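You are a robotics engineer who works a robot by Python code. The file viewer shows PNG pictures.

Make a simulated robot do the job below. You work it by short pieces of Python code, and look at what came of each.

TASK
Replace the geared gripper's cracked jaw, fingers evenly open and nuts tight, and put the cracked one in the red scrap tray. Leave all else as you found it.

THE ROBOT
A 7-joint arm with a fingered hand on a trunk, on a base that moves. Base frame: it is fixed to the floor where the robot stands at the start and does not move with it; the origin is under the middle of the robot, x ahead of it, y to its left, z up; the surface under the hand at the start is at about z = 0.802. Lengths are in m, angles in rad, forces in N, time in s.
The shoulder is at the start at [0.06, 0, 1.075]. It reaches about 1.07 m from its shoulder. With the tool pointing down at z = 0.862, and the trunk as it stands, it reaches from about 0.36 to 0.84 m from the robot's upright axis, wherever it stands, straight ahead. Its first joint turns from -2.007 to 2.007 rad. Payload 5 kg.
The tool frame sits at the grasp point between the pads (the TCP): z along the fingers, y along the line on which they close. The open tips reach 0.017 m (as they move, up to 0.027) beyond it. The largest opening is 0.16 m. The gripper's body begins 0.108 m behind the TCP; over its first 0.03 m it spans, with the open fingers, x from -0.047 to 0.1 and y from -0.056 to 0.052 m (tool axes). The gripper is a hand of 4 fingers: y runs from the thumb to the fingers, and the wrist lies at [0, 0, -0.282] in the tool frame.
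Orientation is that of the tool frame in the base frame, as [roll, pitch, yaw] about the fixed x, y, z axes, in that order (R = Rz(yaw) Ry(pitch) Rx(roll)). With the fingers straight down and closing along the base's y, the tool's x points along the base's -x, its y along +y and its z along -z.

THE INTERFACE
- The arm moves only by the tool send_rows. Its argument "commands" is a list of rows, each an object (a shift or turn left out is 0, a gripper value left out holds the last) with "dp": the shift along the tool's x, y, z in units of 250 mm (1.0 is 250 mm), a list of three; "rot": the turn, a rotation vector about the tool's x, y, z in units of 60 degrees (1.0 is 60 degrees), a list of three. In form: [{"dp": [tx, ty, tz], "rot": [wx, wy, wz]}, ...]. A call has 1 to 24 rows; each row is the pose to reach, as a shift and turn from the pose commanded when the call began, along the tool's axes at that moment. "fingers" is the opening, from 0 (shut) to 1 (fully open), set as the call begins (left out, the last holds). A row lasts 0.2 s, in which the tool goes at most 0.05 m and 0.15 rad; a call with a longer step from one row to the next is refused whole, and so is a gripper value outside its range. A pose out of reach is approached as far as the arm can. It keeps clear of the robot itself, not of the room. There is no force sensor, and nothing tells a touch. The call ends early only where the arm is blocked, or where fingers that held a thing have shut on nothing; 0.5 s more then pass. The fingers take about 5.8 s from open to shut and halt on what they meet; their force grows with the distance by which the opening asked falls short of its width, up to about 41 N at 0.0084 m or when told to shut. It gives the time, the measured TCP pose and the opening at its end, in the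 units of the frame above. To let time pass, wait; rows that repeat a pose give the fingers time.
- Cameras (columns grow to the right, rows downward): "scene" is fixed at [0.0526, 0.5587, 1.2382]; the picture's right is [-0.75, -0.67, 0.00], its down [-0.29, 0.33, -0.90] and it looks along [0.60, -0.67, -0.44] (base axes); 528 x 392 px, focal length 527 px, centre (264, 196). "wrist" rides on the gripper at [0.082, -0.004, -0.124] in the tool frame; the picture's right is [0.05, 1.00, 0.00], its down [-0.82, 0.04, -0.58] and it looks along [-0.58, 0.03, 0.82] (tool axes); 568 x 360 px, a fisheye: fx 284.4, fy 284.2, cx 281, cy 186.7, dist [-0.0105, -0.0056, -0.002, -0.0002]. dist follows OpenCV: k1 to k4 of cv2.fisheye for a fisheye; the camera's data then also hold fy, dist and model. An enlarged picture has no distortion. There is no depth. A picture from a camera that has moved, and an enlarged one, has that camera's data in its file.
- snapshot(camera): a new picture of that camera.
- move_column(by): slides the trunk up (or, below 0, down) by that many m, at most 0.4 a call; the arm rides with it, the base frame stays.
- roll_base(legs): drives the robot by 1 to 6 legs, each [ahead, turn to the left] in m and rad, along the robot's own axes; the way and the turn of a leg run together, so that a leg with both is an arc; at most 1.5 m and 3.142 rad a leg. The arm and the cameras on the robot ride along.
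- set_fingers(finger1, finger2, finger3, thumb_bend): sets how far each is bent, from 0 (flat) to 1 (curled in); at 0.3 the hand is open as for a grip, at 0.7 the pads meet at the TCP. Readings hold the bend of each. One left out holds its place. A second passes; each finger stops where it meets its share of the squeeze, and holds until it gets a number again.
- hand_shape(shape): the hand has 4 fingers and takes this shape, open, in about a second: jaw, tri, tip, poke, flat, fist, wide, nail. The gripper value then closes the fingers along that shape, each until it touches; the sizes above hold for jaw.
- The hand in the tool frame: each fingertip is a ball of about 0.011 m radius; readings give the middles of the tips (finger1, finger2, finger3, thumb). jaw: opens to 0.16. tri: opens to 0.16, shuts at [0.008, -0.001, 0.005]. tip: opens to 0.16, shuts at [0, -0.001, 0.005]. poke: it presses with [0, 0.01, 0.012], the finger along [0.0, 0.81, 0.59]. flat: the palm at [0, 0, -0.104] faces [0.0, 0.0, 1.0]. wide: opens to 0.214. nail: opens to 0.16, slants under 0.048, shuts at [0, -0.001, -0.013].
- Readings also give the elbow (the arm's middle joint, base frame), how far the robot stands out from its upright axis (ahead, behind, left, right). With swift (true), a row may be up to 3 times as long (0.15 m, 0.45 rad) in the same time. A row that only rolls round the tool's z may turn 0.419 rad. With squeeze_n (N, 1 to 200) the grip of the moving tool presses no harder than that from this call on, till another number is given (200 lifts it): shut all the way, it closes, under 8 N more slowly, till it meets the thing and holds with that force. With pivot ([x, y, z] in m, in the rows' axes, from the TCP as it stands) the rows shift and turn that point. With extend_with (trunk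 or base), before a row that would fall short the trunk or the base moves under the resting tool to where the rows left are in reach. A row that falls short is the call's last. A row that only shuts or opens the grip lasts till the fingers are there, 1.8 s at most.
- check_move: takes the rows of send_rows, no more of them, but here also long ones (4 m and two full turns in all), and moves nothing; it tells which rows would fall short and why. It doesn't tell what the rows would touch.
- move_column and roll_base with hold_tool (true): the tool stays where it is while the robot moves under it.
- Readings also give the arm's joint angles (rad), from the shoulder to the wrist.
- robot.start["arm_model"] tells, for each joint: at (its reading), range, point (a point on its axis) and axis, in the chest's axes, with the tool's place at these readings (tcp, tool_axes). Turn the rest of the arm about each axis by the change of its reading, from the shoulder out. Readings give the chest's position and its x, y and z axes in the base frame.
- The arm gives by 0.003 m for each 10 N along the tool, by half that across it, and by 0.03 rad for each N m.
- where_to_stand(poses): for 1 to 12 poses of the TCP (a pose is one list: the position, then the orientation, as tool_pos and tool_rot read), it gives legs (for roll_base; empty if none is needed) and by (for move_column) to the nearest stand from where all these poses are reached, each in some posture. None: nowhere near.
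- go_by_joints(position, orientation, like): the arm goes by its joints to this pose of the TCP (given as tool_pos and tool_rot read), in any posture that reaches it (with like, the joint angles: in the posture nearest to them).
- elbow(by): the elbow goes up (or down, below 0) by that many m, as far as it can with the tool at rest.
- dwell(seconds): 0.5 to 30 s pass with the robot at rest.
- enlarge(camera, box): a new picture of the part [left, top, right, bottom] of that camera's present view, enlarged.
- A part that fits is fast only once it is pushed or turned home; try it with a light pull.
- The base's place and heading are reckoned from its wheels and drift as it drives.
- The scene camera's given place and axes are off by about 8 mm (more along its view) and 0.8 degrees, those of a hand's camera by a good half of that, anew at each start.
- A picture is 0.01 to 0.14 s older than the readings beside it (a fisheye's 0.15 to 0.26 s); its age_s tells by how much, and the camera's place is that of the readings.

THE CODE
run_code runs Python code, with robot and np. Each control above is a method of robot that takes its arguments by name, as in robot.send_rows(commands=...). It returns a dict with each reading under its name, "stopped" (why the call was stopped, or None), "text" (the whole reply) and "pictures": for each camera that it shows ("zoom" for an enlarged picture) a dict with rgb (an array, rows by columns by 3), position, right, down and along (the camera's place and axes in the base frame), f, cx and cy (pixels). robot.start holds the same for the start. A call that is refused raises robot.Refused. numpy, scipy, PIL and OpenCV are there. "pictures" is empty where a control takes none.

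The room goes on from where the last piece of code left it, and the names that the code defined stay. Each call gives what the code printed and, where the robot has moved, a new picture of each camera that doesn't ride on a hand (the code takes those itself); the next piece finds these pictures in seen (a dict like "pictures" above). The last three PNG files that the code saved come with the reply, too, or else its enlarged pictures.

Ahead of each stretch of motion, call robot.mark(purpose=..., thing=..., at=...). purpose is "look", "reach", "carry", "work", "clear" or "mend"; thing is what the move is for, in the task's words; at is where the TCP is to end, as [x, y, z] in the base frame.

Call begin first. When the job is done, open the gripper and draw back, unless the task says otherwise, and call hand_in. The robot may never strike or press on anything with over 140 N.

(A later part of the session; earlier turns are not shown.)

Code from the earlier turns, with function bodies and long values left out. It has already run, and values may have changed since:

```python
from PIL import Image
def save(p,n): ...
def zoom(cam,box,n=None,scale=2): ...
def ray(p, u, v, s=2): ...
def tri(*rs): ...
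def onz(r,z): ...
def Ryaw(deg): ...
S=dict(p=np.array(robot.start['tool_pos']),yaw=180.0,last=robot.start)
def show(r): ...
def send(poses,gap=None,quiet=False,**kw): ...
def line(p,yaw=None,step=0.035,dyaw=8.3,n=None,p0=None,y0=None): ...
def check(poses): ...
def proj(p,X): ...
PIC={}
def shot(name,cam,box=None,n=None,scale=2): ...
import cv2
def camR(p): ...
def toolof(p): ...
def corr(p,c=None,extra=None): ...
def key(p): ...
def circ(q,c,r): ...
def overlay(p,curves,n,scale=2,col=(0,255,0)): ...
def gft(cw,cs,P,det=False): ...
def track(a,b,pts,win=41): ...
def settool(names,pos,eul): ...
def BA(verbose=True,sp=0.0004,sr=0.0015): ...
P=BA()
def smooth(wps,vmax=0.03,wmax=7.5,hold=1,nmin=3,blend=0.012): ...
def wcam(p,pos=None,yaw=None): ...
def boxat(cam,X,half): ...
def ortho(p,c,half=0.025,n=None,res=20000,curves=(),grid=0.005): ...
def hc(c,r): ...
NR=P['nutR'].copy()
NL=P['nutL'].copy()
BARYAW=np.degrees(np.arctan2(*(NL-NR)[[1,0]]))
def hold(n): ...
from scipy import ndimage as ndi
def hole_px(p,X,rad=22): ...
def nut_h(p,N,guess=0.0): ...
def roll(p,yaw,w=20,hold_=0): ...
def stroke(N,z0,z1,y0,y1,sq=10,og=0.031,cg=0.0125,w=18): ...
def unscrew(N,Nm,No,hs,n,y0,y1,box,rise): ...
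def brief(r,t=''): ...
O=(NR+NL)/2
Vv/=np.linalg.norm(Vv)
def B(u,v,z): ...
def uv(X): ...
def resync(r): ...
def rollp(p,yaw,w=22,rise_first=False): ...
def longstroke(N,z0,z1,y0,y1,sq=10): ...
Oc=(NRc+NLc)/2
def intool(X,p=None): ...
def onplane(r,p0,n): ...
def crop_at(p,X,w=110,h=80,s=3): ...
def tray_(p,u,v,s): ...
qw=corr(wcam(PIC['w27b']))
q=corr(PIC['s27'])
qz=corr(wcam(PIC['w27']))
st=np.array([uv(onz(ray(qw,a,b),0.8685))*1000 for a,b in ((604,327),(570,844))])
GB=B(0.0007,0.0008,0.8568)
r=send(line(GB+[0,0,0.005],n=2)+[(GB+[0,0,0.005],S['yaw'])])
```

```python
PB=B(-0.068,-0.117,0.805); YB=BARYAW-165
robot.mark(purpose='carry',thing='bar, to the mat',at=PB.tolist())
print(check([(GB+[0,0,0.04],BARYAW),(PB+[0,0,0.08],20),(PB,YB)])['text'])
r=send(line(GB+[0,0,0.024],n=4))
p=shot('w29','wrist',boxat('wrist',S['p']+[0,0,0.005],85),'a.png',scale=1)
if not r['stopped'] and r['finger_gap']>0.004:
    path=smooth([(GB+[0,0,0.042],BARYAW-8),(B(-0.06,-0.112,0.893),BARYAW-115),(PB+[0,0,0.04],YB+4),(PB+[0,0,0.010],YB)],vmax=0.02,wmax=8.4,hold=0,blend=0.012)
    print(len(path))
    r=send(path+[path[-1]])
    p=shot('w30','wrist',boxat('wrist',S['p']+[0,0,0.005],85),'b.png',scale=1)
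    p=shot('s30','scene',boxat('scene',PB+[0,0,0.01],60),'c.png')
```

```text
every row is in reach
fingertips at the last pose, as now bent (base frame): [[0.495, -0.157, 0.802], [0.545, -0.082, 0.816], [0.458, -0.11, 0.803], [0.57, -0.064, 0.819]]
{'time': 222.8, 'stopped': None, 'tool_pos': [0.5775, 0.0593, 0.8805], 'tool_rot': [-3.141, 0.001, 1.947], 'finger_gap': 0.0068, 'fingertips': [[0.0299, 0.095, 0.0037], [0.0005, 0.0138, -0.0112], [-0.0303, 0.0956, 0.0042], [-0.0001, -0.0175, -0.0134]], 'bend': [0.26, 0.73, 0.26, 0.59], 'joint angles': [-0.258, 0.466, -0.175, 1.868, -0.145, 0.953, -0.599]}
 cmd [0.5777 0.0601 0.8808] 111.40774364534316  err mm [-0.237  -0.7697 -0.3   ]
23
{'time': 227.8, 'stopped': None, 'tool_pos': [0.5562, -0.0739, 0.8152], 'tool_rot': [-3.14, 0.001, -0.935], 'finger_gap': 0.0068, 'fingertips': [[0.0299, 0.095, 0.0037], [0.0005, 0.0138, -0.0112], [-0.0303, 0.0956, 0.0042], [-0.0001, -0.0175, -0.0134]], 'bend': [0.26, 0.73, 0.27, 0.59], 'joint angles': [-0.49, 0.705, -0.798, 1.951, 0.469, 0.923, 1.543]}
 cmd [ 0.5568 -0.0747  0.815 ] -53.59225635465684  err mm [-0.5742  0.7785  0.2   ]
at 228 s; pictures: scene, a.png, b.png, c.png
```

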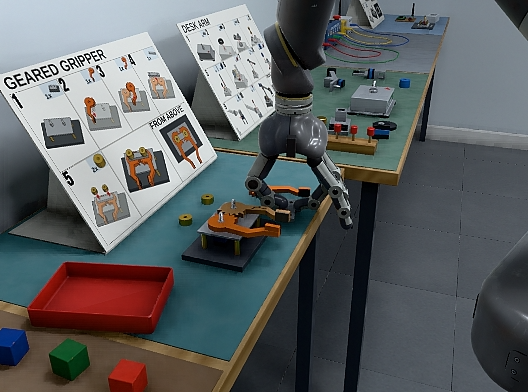

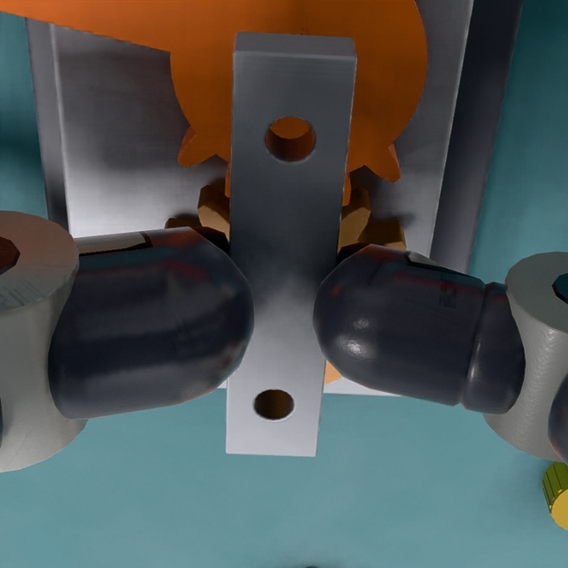

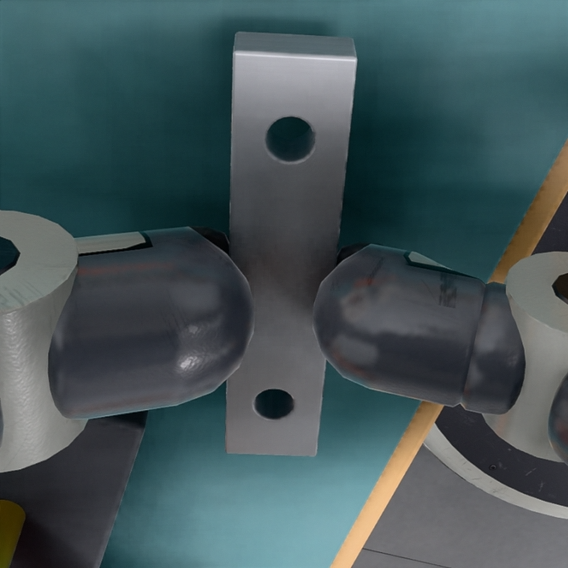

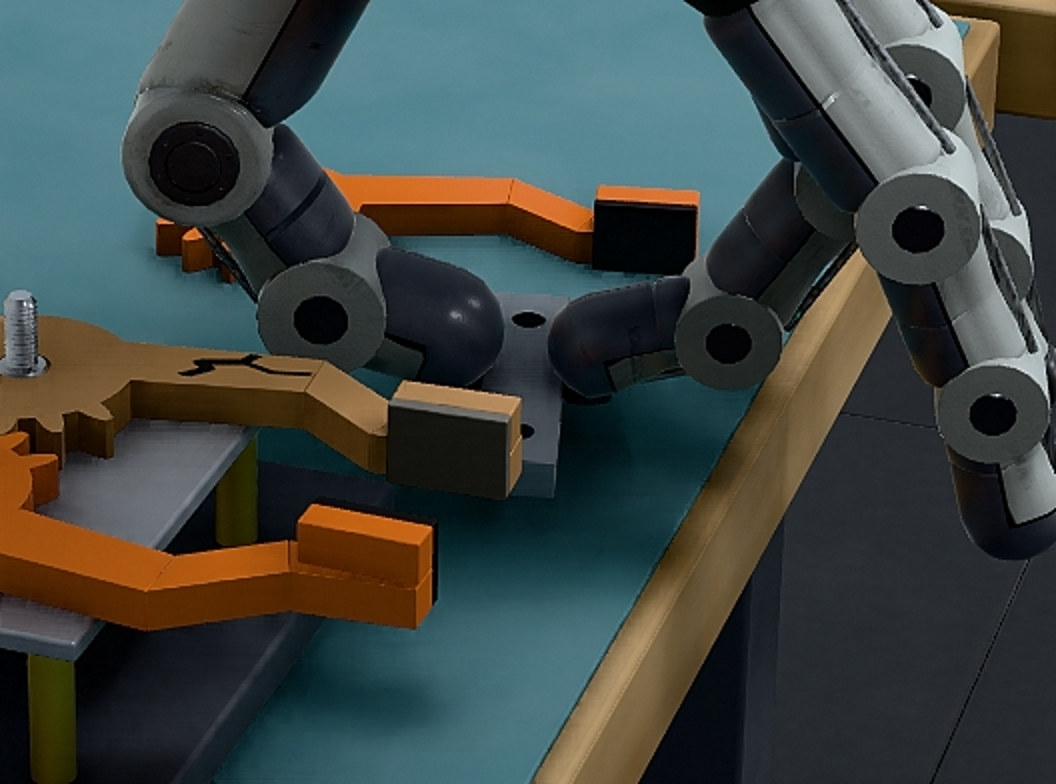

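```python
PB[2]=0.8044
r=send(line(PB,n=3))
robot.mark(purpose='clear',thing='bar',at=PB.tolist())
r=send(hold(1),gap=0.019)
p=shot('w31','wrist',boxat('wrist',S['p']+[0,0,0.005],85),'b.png',scale=1)
p=shot('s31','scene',boxat('scene',O-[0,0,0.02],44),'c.png')
q1=corr(PIC['w1s'],extra=np.array([0.0004,-0.001,-0.001,0.0052,-0.0013,-0.0024]))
f1=lambda a,b,z=0.8102: onz(ray(q1,a,b),z)
H=f1(823,612); print(H,P['sH'])
arm=[f1(*a) for a in ((657,631),(408,691),(273,617),(250,692),(412,778),(706,731))]
tipb=[f1(*a,0.8182) for a in ((63,641),(240,627),(246,696),(72,711))]
teeth=[f1(*a) for a in ((676,556),(654,541),(643,521),(650,512),(672,513),(697,523),(718,503),(704,480),(702,458),(712,452),(732,461),(751,479),(778,467),(777,440),(785,417),(797,414),(810,432),(818,457),(845,455),(853,428),(871,406),(883,407),(889,432),(887,459),(909,465),(928,443),(953,430),(963,436),(957,460),(943,484),(959,499),(985,485),(1011,481),(1017,490),(1003,510),(981,529))]
ax=(tipb[0]-tipb[1]+tipb[3]-tipb[2]); ax/=np.linalg.norm(ax); ax=-ax; ay=np.array([-ax[1],ax[0],0])
SPYAW=np.degrees(np.arctan2(ax[1],ax[0])); print('spare u axis',SPYAW,'bench',BARYAW-90)
loc=lambda L:np.array([[(x-H)@ax,(x-H)@ay] for x in L])*1000
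JA,JT,JG=loc(arm),loc(tipb),loc(teeth); print(JA,JT)
print('tooth angles',[round(float(np.degrees(np.arctan2(*(JG[i+2]+JG[i+3])[::-1]))),1) for i in range(0,36,6)],np.linalg.norm(JG,axis=1).round(1))
print('hole r',[np.linalg.norm(f1(*a)-H) for a in ((781,615),(866,608),(824,574),(822,651))])
im=np.zeros((1000,1600),np.uint8); T=lambda a:np.round(np.array(a)*10+[1200,500]).astype(np.int32)
cv2.circle(im,(1200,500),200,1,-1); cv2.fillPoly(im,[T(JG)],1); cv2.fillPoly(im,[T(JA)],1)
cv2.fillPoly(im,[T([JA[2],JA[3],JT[3],JT[0]])],1); cv2.circle(im,(1200,500),50,0,-1); cv2.fillPoly(im,[T(JT)],2)
print('com',(np.array(ndi.center_of_mass(im))[::-1]-[1200,500])/10)
```

```text
{'time': 228.5, 'stopped': None, 'tool_pos': [0.5565, -0.074, 0.805], 'tool_rot': [-3.14, 0.001, -0.933], 'finger_gap': 0.0068, 'fingertips': [[0.0299, 0.095, 0.0037], [0.0005, 0.0138, -0.0112], [-0.0303, 0.0956, 0.0042], [-0.0001, -0.0175, -0.0134]], 'bend': [0.26, 0.73, 0.27, 0.59], 'joint angles': [-0.48, 0.721, -0.784, 1.953, 0.492, 0.906, 1.534]}
 cmd [ 0.5568 -0.0747  0.8044] -53.59225635465684  err mm [-0.2742  0.6785  0.6   ]
{'time': 230.0, 'stopped': None, 'tool_pos': [0.5571, -0.0754, 0.8044], 'tool_rot': [-3.14, 0.001, -0.935], 'finger_gap': 0.0183, 'fingertips': [[0.0299, 0.1233, -0.0143], [-0.0003, 0.0201, -0.0111], [-0.0295, 0.1239, -0.0144], [0.0003, -0.0229, -0.0141]], 'bend': [0.03, 0.71, 0.02, 0.56], 'joint angles': [-0.478, 0.721, -0.782, 1.955, 0.494, 0.902, 1.532]}
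 cmd [ 0.5568 -0.0747  0.8044] -53.59225635465684  err mm [ 0.3258 -0.7215  0.    ]
[ 0.6614 -0.1142  0.8102] [ 0.6616 -0.1142  0.8102]
spare u axis 33.034502024026274 bench 21.40774364534316
[[-20.4488  -0.7164]
 [-51.707   -6.1716]
 [-67.9366   5.4906]
 [-71.6283  -4.5057]
 [-51.7558 -18.6595]
 [-14.033  -15.2589]] [[-93.4252   8.3454]
 [-71.8734   8.2437]
 [-71.92    -1.0185]
 [-93.5082  -1.1202]]
tooth angles [146.4, 124.3, 101.2, 79.1, 55.8, 33.4] [20.4 23.8 26.4 26.3 23.9 20.6 20.5 23.9 26.3 26.2 23.8 20.5 20.4 23.7 26.2 26.2 23.6 20.3 20.3 23.6 26.3 26.3 23.5 20.3 20.5 23.7 26.3 26.3 23.6
 20.5 20.5 23.7 26.3 26.4 23.9 20.7]
hole r [np.float64(0.005165115299056488), np.float64(0.005271766233775994), np.float64(0.005084259424810022), np.float64(0.005321789641114019)]
com [-27.2801  -0.8713]
at 230 s; pictures: scene, b.png, c.png
```

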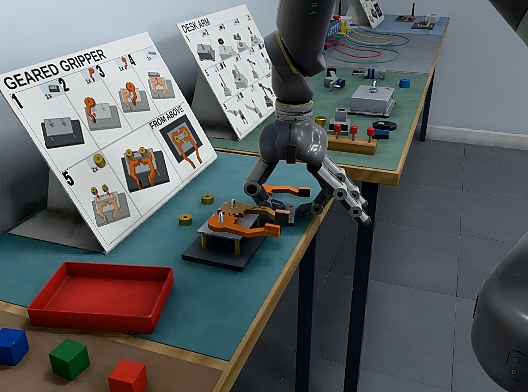

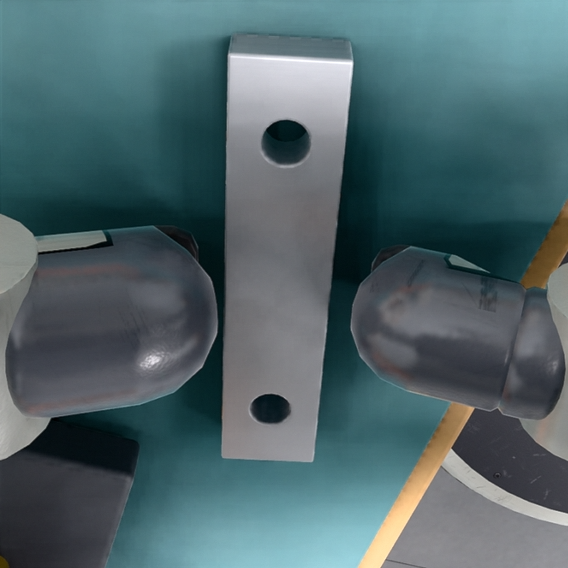

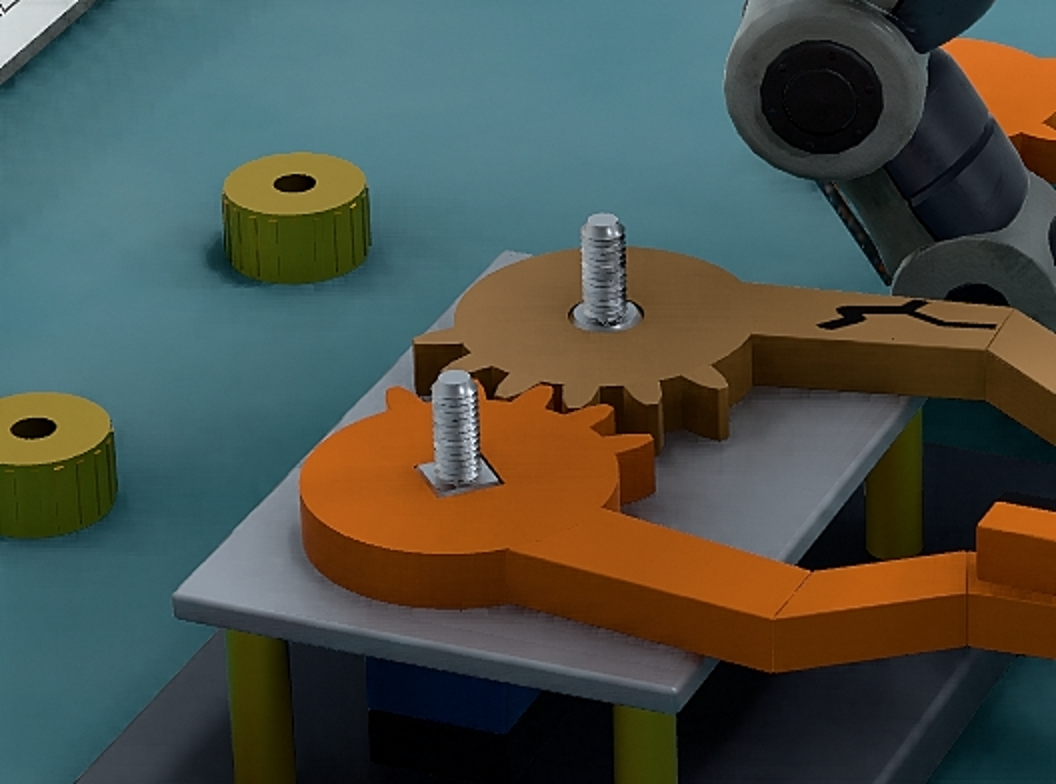

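```python
q=corr(PIC['s31'])
def ang(v): return np.degrees(np.arctan2(v[1],v[0]))
def wrap(a): return (a+180)%360-180
for n,px,jl,N,sg in (('cEo',(1011,309),JA[4],NR,1),('cEi',(988,351),JA[1],NR,1),('oEo',(773,619),JA[4],NL,-1),('oEi',(809,571),JA[1],NL,-1)):
    X=onz(ray(q,*px),0.8539); print(n,uv(X)*1000,wrap(ang(X-N)-ang(jl*[1,sg])-(BARYAW-90)),'start',wrap(ang(P[n]-N)-ang(jl*[1,sg])-(BARYAW-90)))
def J(H,a,x,y,z):
    a=np.radians(a); return np.array([H[0]+(x*np.cos(a)-y*np.sin(a))/1000,H[1]+(x*np.sin(a)+y*np.cos(a))/1000,z])
def jawcurves(H,a,z,sg=1):
    f=lambda L,zz:np.array([J(H,a,x,sg*y,zz) for x,y in L])
    return [f(JA,z),f(JG,z),hc([H[0],H[1],z],0.00525),f(np.vstack([JT,JT[:1]]),z+0.008)]
CA=BARYAW-90+2.3
GC=J(NR,CA,-31,-9.7,0.8488)
robot.mark(purpose='reach',thing='cracked jaw',at=GC.tolist())
path=smooth([(PB+[0,0,0.065],YB+6),((PB+GC)/2*[1,1,0]+[0,0,0.888],YB+45),((GC[0],GC[1],0.882),CA+5),((GC[0],GC[1],0.864),CA+7.5)],vmax=0.022,wmax=8.2,hold=1,blend=0.015)
r=send(path)
p=shot('w32','wrist',boxat('wrist',B(-0.03,-0.015,0.854),110),'a.png')
overlay(wcam(p),jawcurves(NR,CA,0.854),'b.png')
p=shot('s32','scene',boxat('scene',O-[0,0,0.01],55),'c.png')
```

```text
cEo [-50.9049 -44.5336 853.9   ] 2.187263073452243 start 0.1451121352737914
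cEi [-52.1845 -31.9778 853.9   ] 1.9356694376235737 start -0.03674377001885887
oEo [-51.712   43.9839 853.9   ] -1.3481505641661329 start 0.03562740066530523
oEi [-51.4962  31.3496 853.9   ] -1.367032387766585 start 0.17515430216843697
{'time': 233.4, 'stopped': None, 'tool_pos': [0.5626, 0.0165, 0.8634], 'tool_rot': [3.141, -0.001, 0.547], 'finger_gap': 0.0183, 'fingertips': [[0.0293, 0.124, -0.0144], [-0.0003, 0.0201, -0.0111], [-0.0307, 0.1258, -0.0149], [0.0003, -0.0229, -0.0141]], 'bend': [0.02, 0.71, 0.02, 0.56], 'joint angles': [-0.44, 0.499, -0.492, 1.939, 0.086, 0.911, 0.548]}
 cmd [0.5616 0.0154 0.864 ] 31.20774364534316  err mm [ 0.9635  1.0768 -0.6   ]
at 233 s; pictures: scene, a.png, b.png, c.png
```

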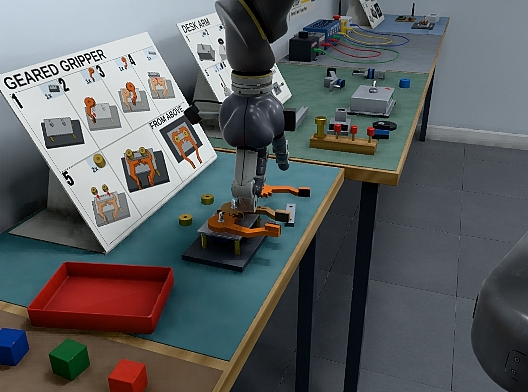

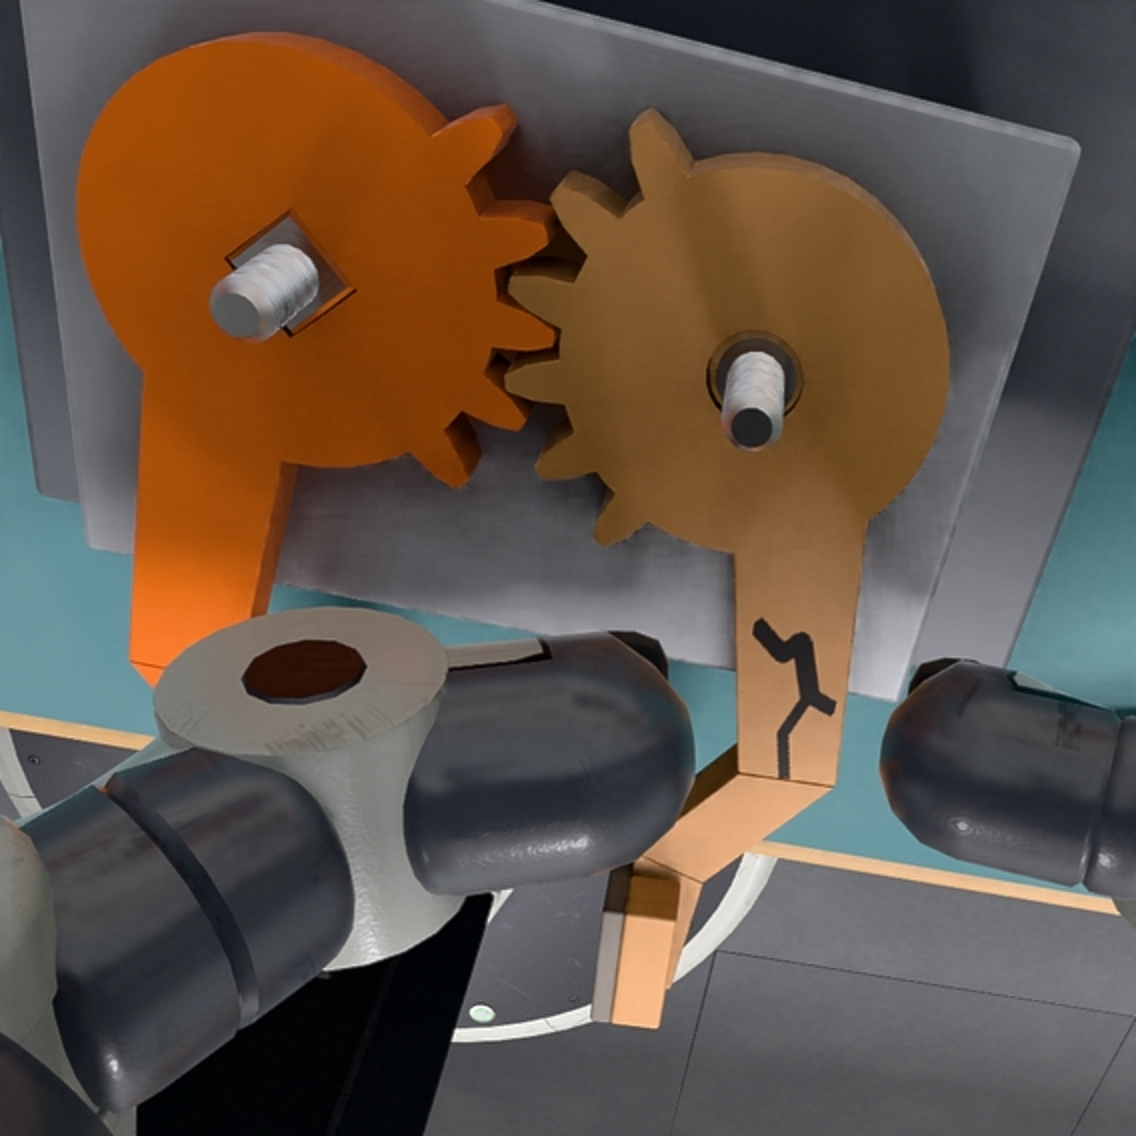

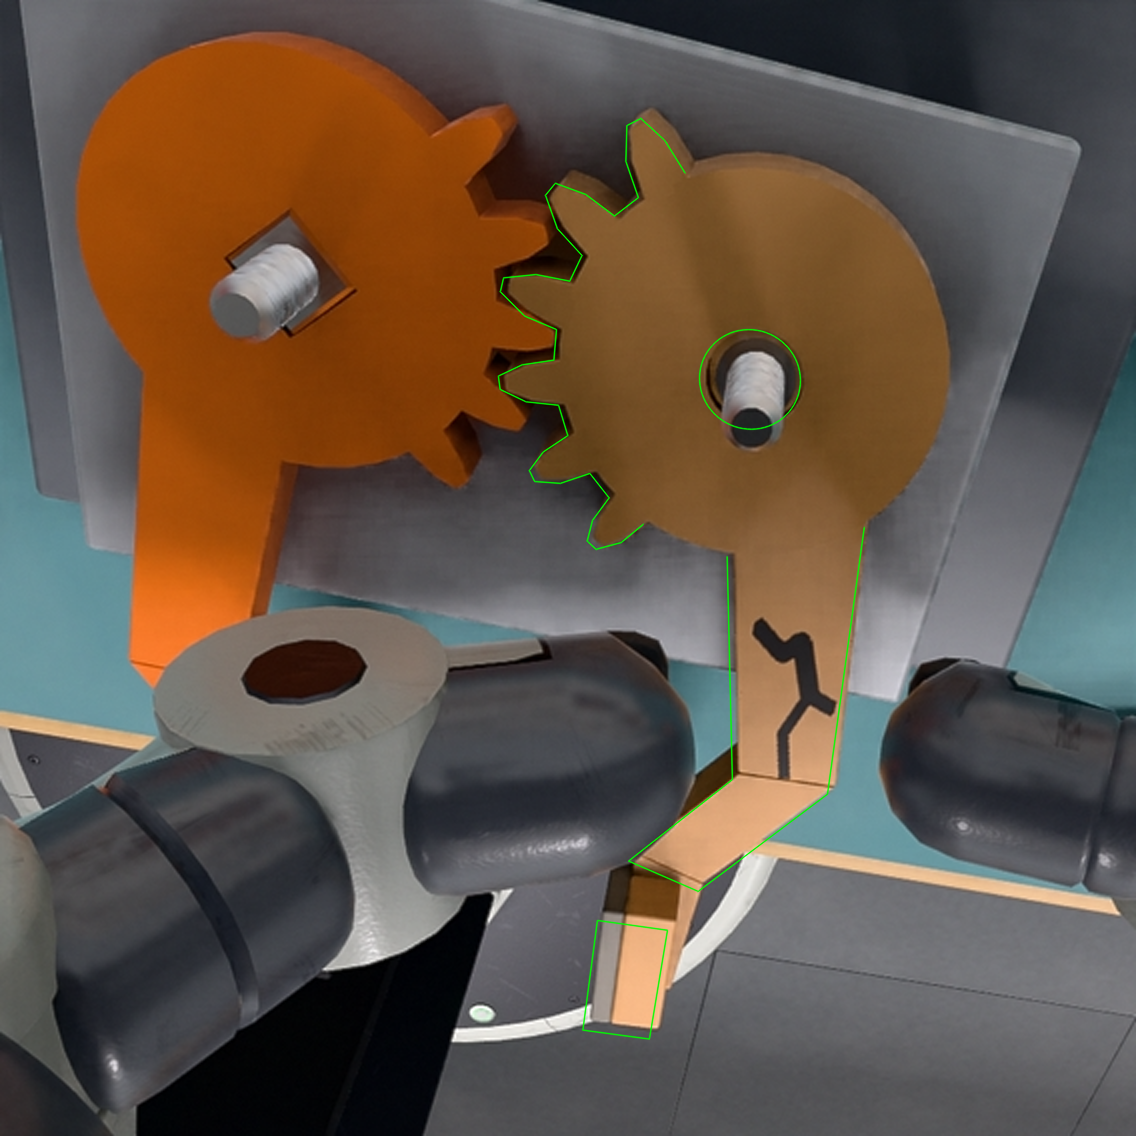

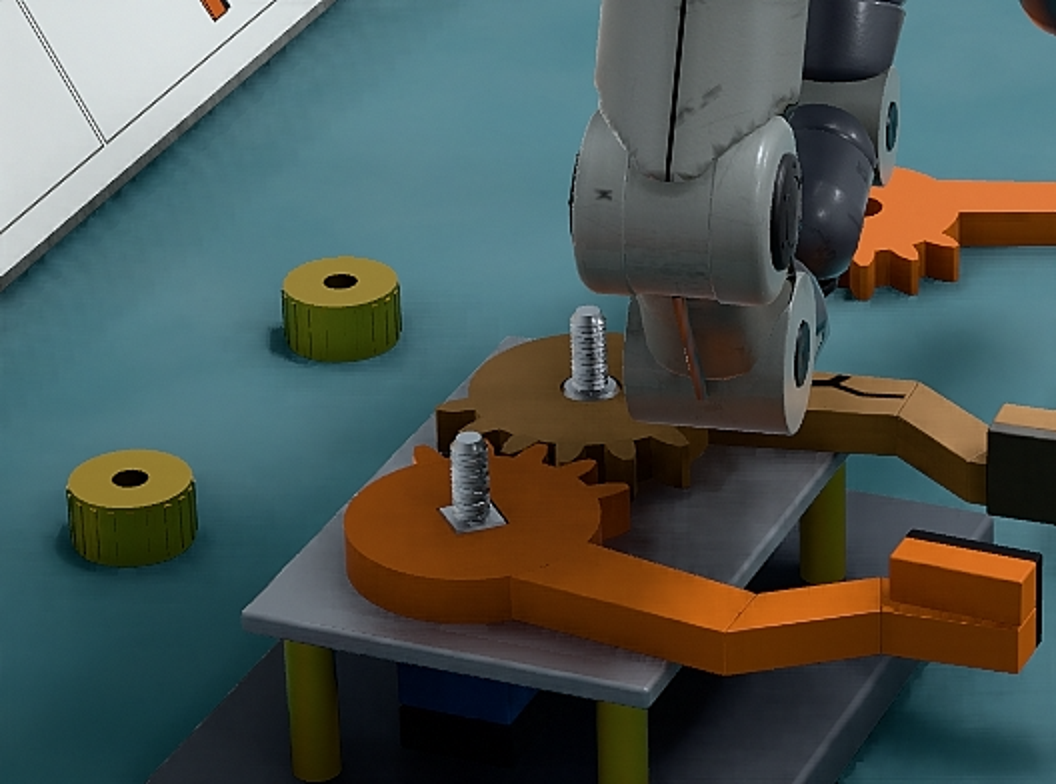

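```python
JA*=0.99;JT*=0.99;JG*=0.99
GC=GC+Ryaw(S['yaw'])@np.array([0.0002,0.0003,0])
r=send(line(GC,n=3))
r=send(hold(1),gap=0,squeeze_n=14)
wa=shot('w33a','wrist',boxat('wrist',S['p']+[0,0,0.005]+0.01*Vv,110),'b.png',scale=1)
TRAY=B(0.088,0.205,0.82)
robot.mark(purpose='carry',thing='cracked jaw, to the red scrap tray',at=TRAY.tolist())
r=send(line(GC+[0,0,0.006],n=3)+[(GC+[0,0,0.006],S['yaw'])])
p=shot('s33','scene',boxat('scene',B(-0.03,0,0.86),50),'c.png')
p=shot('w33','wrist',boxat('wrist',S['p']+[0,0,0.005]+0.01*Vv,110),'a.png')
```

```text
{'time': 234.4, 'stopped': None, 'tool_pos': [0.5626, 0.0156, 0.8478], 'tool_rot': [3.142, 0.001, 0.544], 'finger_gap': 0.0183, 'fingertips': [[0.0293, 0.124, -0.0144], [-0.0003, 0.0201, -0.0111], [-0.0307, 0.1258, -0.0149], [0.0003, -0.0229, -0.0141]], 'bend': [0.02, 0.71, 0.02, 0.56], 'joint angles': [-0.426, 0.527, -0.476, 1.944, 0.117, 0.874, 0.545]}
 cmd [0.562  0.0153 0.8488] 31.20774364534316  err mm [ 0.6369  0.3297 -1.    ]
{'time': 235.7, 'stopped': None, 'tool_pos': [0.5621, 0.015, 0.8492], 'tool_rot': [3.142, 0.0, 0.544], 'finger_gap': 0.0066, 'fingertips': [[0.0299, 0.1162, -0.0078], [0.0002, 0.0133, -0.0114], [-0.0301, 0.1167, -0.0073], [-0.0001, -0.0174, -0.0135]], 'bend': [0.09, 0.73, 0.09, 0.59], 'joint angles': [-0.426, 0.525, -0.478, 1.944, 0.117, 0.874, 0.543]}
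 cmd [0.562  0.0153 0.8488] 31.20774364534316  err mm [ 0.1369 -0.2703  0.4   ]
{'time': 236.8, 'stopped': None, 'tool_pos': [0.5617, 0.0158, 0.8543], 'tool_rot': [3.142, 0.0, 0.542], 'finger_gap': 0.005, 'fingertips': [[0.0308, 0.0969, 0.0029], [-0.0002, 0.0137, -0.0112], [-0.0303, 0.0972, 0.0035], [-0.0002, -0.0172, -0.0124]], 'bend': [0.25, 0.73, 0.25, 0.59], 'joint angles': [-0.431, 0.513, -0.483, 1.943, 0.105, 0.888, 0.546]}
 cmd [0.562  0.0153 0.8548] 31.20774364534316  err mm [-0.2631  0.5297 -0.5   ]
at 237 s; pictures: scene, b.png, c.png, a.png
```

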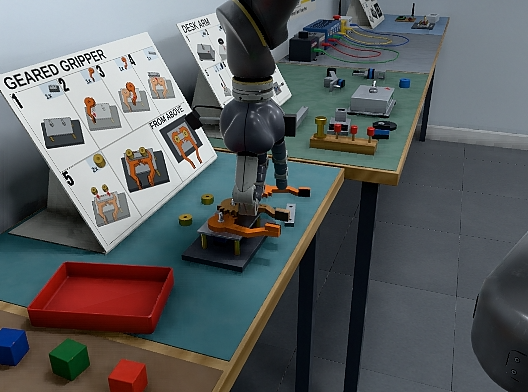

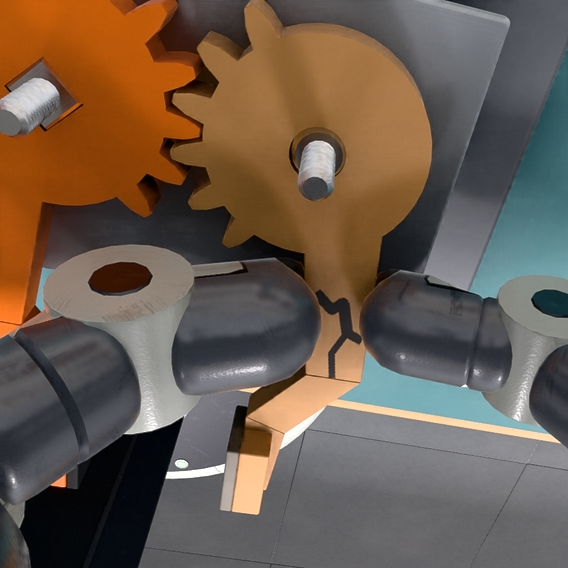

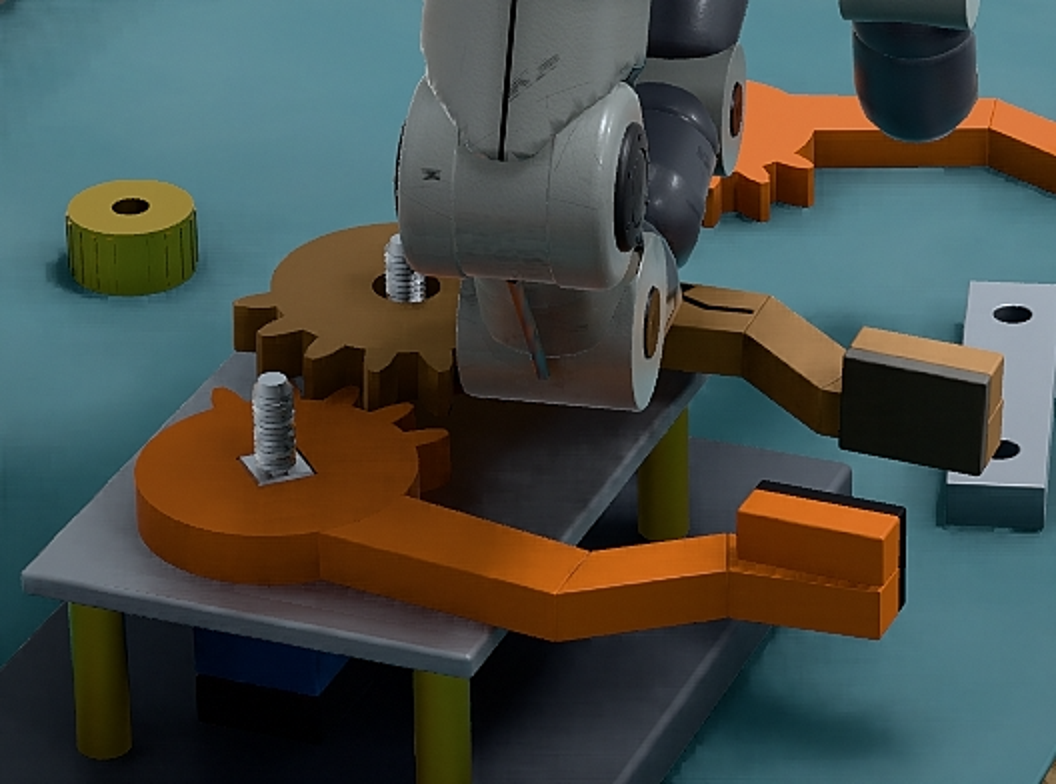

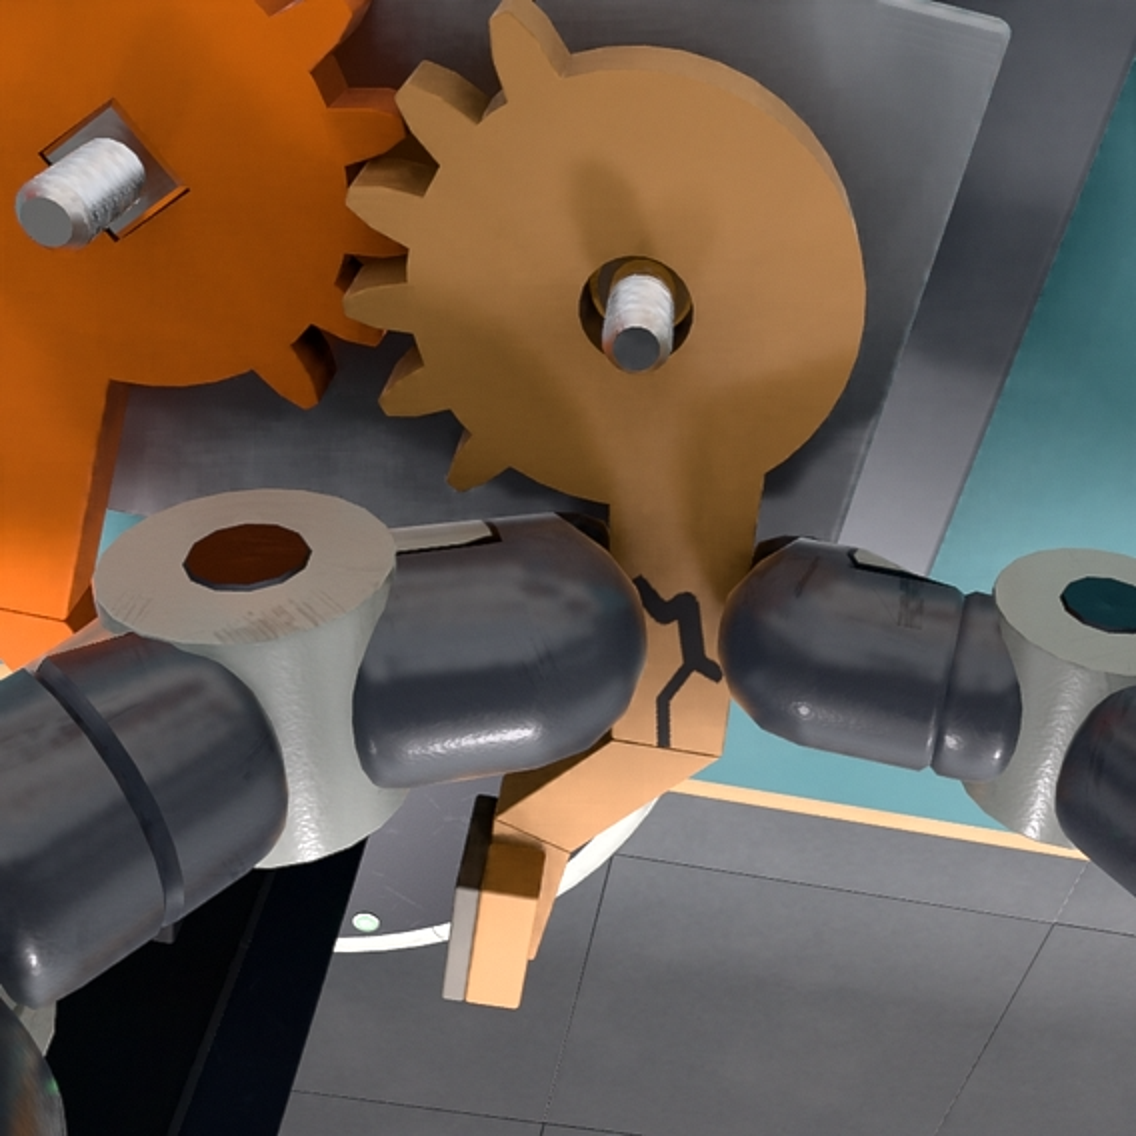

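```python
r=send(line(GC+[0,0,0.03],n=4))
p=shot('w34','wrist',boxat('wrist',S['p']+[0,0,0.005]+0.01*Vv,110),'a.png',scale=1)
p=shot('sT','scene',[20,240,180,359],'c.png')
```

```text
{'time': 238.0, 'stopped': None, 'tool_pos': [0.5617, 0.0166, 0.88], 'tool_rot': [3.142, 0.0, 0.544], 'finger_gap': 0.005, 'fingertips': [[0.0301, 0.0947, 0.0039], [-0.0002, 0.0137, -0.0112], [-0.0298, 0.095, 0.0047], [-0.0002, -0.0172, -0.0124]], 'bend': [0.27, 0.73, 0.27, 0.59], 'joint angles': [-0.449, 0.471, -0.501, 1.934, 0.058, 0.946, 0.555]}
 cmd [0.562  0.0153 0.8788] 31.20774364534316  err mm [-0.2631  1.3297  1.2   ]
at 238 s; pictures: scene, a.png, c.png
```

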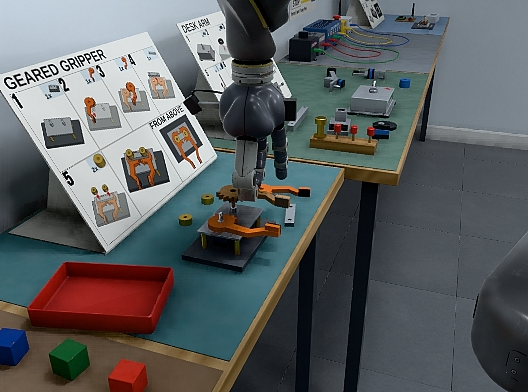

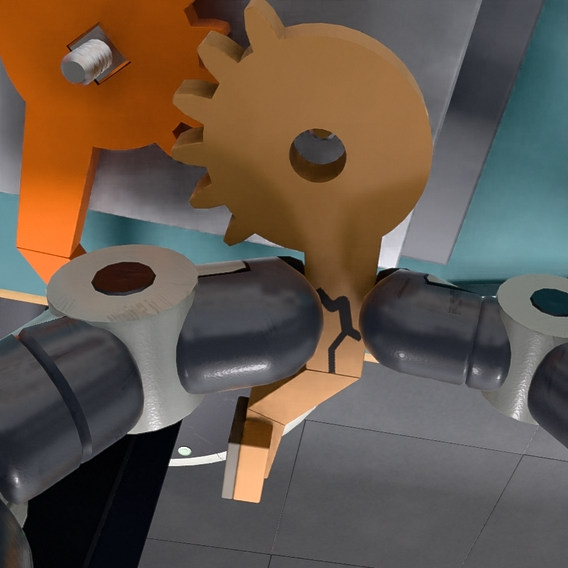

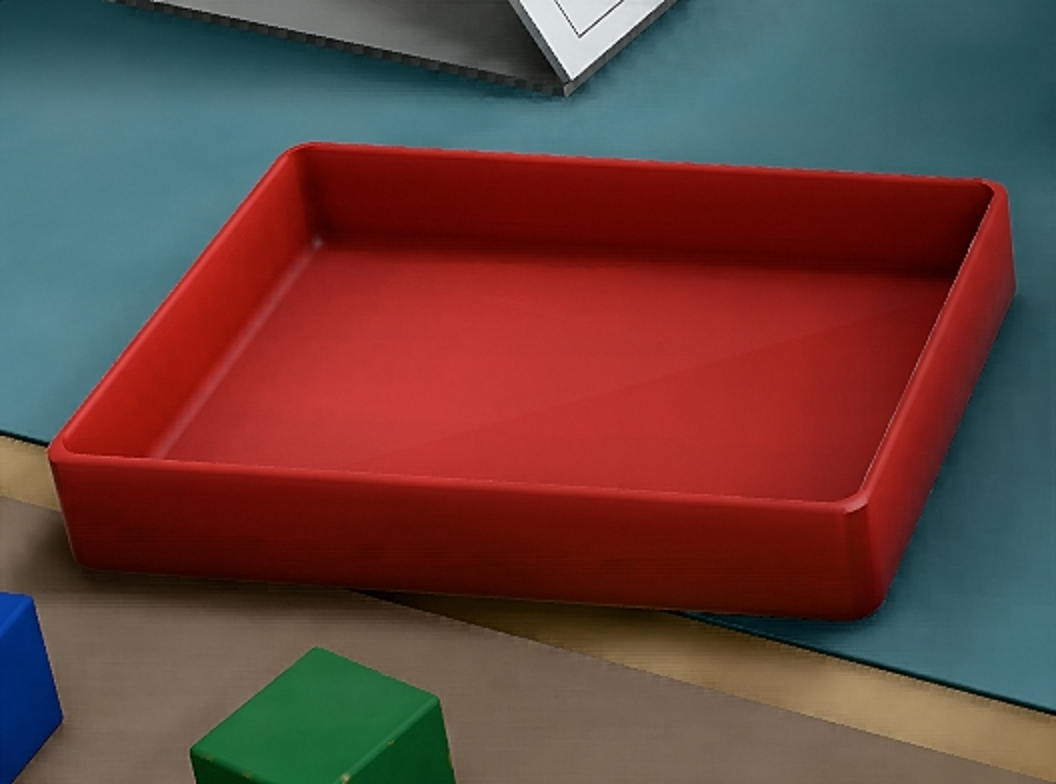

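```python
q=corr(PIC['sT'])
b=onz(ray(q,868,617),0.802); o,d=ray(q,856,507); t=((b-o)[:2]@d[:2])/(d[:2]@d[:2]); zr=(o+t*d)[2]; print('rim',zr)
cs_=np.array([onz(ray(q,a,b_),zr) for a,b_ in ((49,455),(297,143),(1003,183),(861,506))]); print([uv(c) for c in cs_])
TC_=cs_.mean(0); la=cs_[0]-cs_[3]+cs_[1]-cs_[2]; TY=ang(la); print(TC_,uv(TC_),TY,np.linalg.norm(cs_[0]-cs_[3]),np.linalg.norm(cs_[0]-cs_[1]))
Rt=Ryaw(TY); TP=TC_+Rt@np.array([0.004,0.008,0]); TP[2]=max(0.8205,zr-0.005); print(TP,uv(TP),uv(TP+Rt@np.array([0.12,0,-0.11])),uv(TP+Rt@np.array([-0.04,0.136,0])),uv(TP+Rt@np.array([0.04,0.136,0])))
robot.mark(purpose='carry',thing='cracked jaw, to the red scrap tray',at=TP.tolist())
path=smooth([((GC[0],GC[1],0.902),S['yaw']),((TP[0],TP[1],0.895),TY),((TP[0],TP[1],zr+0.012),TY)],vmax=0.026,hold=1,blend=0.014)
r=send(path)
p=shot('w35','wrist',None,'a.png')
p=shot('s35','scene',[10,200,210,349],'c.png')
```

```text
rim 0.827985009075721
[array([0.1532, 0.2718, 0.828 ]), array([0.1802, 0.1679, 0.828 ]), array([0.0288, 0.1287, 0.828 ]), array([0.001 , 0.2318, 0.828 ])]
[0.5889 0.2784 0.828 ] [0.0908 0.2    0.828 ] 36.04016556272666 0.1573903928608249 0.10738952193577254
[0.5968 0.2743 0.823 ] [0.0967 0.1933 0.823 ] [0.2128 0.2236 0.933 ] [0.0923 0.0516 0.823 ] [0.1697 0.0718 0.823 ]
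{'time': 241.5, 'stopped': None, 'tool_pos': [0.5955, 0.2756, 0.8401], 'tool_rot': [-3.141, 0.0, 0.627], 'finger_gap': 0.005, 'fingertips': [[0.0301, 0.0947, 0.0039], [-0.0002, 0.0137, -0.0112], [-0.0298, 0.095, 0.0047], [-0.0002, -0.0172, -0.0124]], 'bend': [0.27, 0.73, 0.27, 0.59], 'joint angles': [-0.761, 0.731, -0.403, 1.587, 0.063, 1.045, 0.894]}
 cmd [0.5968 0.2743 0.84  ] 36.04016556272666  err mm [-1.3407  1.2695  0.115 ]
at 242 s; pictures: scene, a.png, c.png
```

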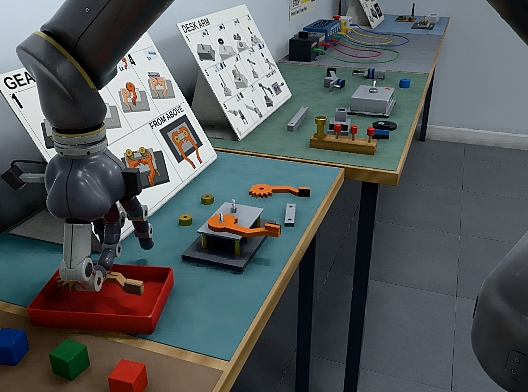

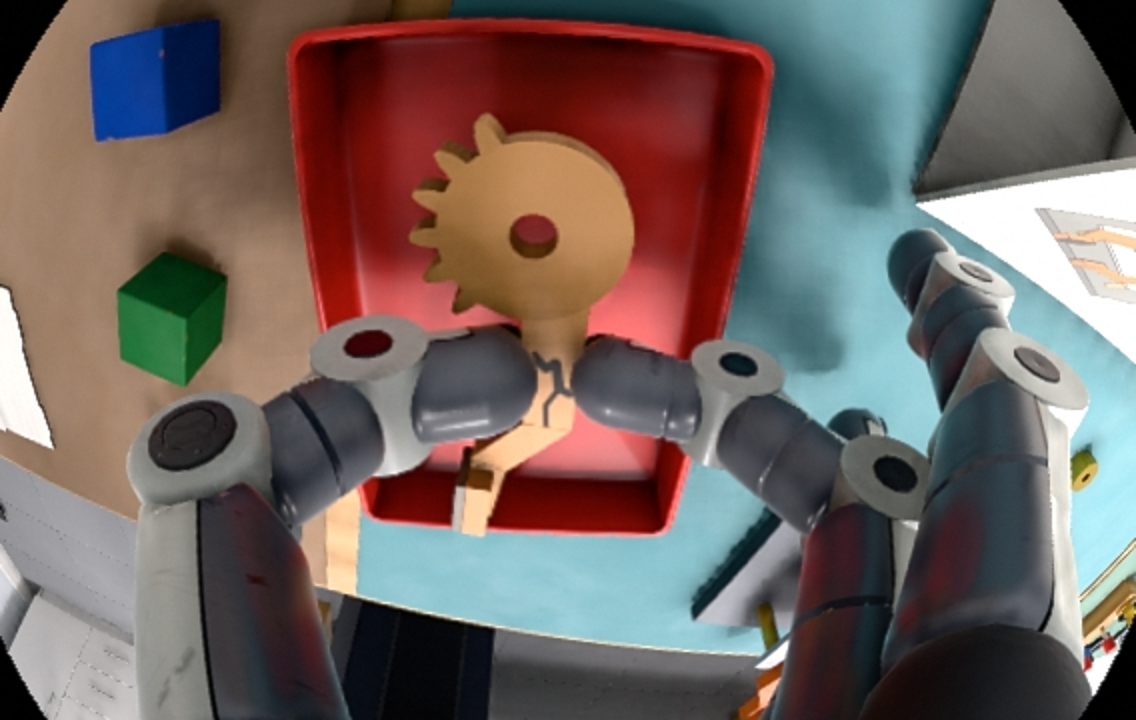

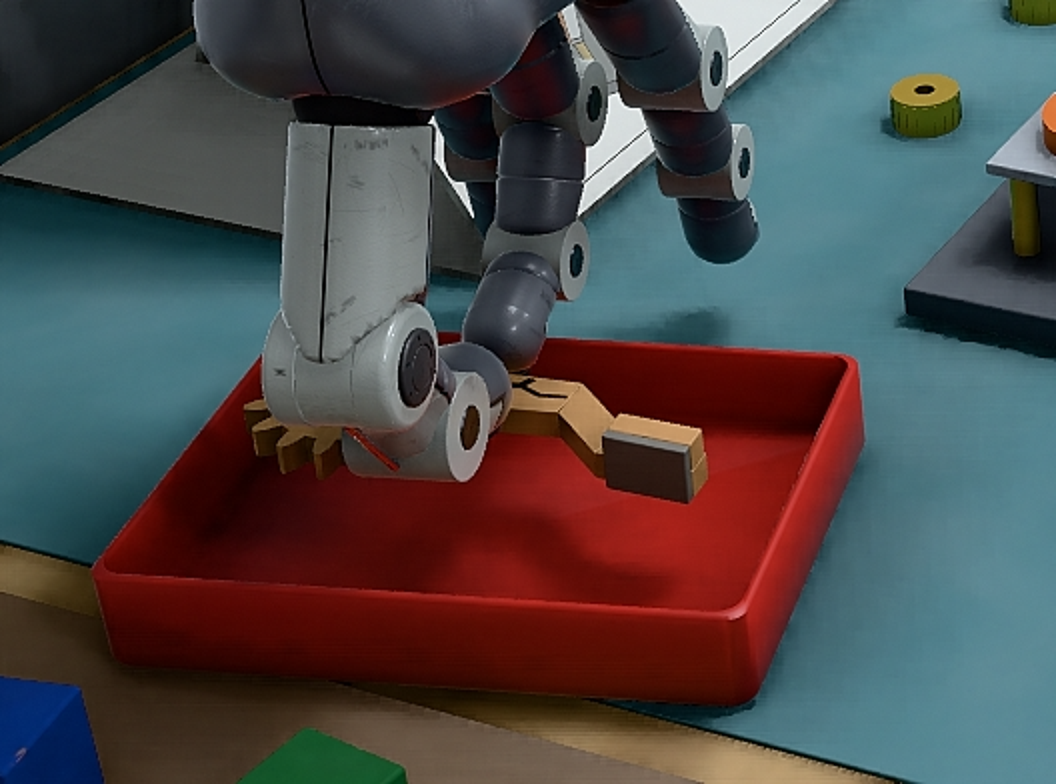

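```python
TP2=TP+Rt@np.array([-0.004,0,0]); TP2[2]=0.8215
r=send(line(TP2,n=3))
robot.mark(purpose='clear',thing='cracked jaw',at=TP2.tolist())
r=send(hold(1),gap=0.0175)
p=shot('s36','scene',[10,200,210,349],'c.png',scale=1)
SH=P['sH'].copy(); SA=SPYAW
GS=J(SH,SA,-30.7,-9.6,0.8050)
if not r['stopped']:
    robot.mark(purpose='reach',thing='new jaw',at=GS.tolist())
    path=smooth([((TP2[0],TP2[1],0.885),TY),(B(0.04,0.02,0.892),TY+2),((GS[0],GS[1],0.875),SA+7.5),((GS[0],GS[1],0.820),SA+7.5)],vmax=0.036,hold=1,blend=0.025)
    r=send(path)
    p=shot('w37','wrist',boxat('wrist',S['p']-[0,0,0.01],100))
    overlay(wcam(p),jawcurves(SH,SA,0.8102),'a.png')
    p=shot('s37','scene',[20,240,180,359],'b.png',scale=1)
```

```text
{'time': 242.5, 'stopped': None, 'tool_pos': [0.5937, 0.2724, 0.8223], 'tool_rot': [3.136, -0.003, 0.631], 'finger_gap': 0.0049, 'fingertips': [[0.0301, 0.0947, 0.0039], [-0.0002, 0.0137, -0.0112], [-0.0298, 0.095, 0.0047], [-0.0002, -0.0172, -0.0124]], 'bend': [0.27, 0.73, 0.27, 0.59], 'joint angles': [-0.757, 0.75, -0.396, 1.604, 0.086, 0.998, 0.899]}
 cmd [0.5936 0.272  0.8215] 36.04016556272666  err mm [0.0937 0.4229 0.8   ]
{'time': 244.0, 'stopped': None, 'tool_pos': [0.5931, 0.2724, 0.8226], 'tool_rot': [3.138, -0.001, 0.629], 'finger_gap': 0.0203, 'fingertips': [[0.03, 0.1244, -0.0149], [-0.0001, 0.0214, -0.0116], [-0.03, 0.1227, -0.0134], [-0.0001, -0.0223, -0.0141]], 'bend': [0.01, 0.7, 0.02, 0.56], 'joint angles': [-0.756, 0.75, -0.394, 1.606, 0.087, 0.998, 0.899]}
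 cmd [0.5936 0.272  0.8215] 36.04016556272666  err mm [-0.5063  0.4229  1.1   ]
{'time': 247.7, 'stopped': None, 'tool_pos': [0.6421, -0.1383, 0.8198], 'tool_rot': [-3.139, 0.002, 0.702], 'finger_gap': 0.0183, 'fingertips': [[0.0304, 0.1217, -0.0118], [0.0005, 0.0187, -0.0111], [-0.03, 0.1227, -0.0134], [-0.0001, -0.0223, -0.0141]], 'bend': [0.03, 0.71, 0.02, 0.56], 'joint angles': [-0.063, 0.759, -0.415, 1.607, 0.108, 1.002, 0.099]}
 cmd [ 0.6411 -0.139   0.82  ] 40.534502024026274  err mm [ 1.0483  0.6979 -0.2   ]
at 248 s; pictures: scene, c.png, a.png, b.png
```

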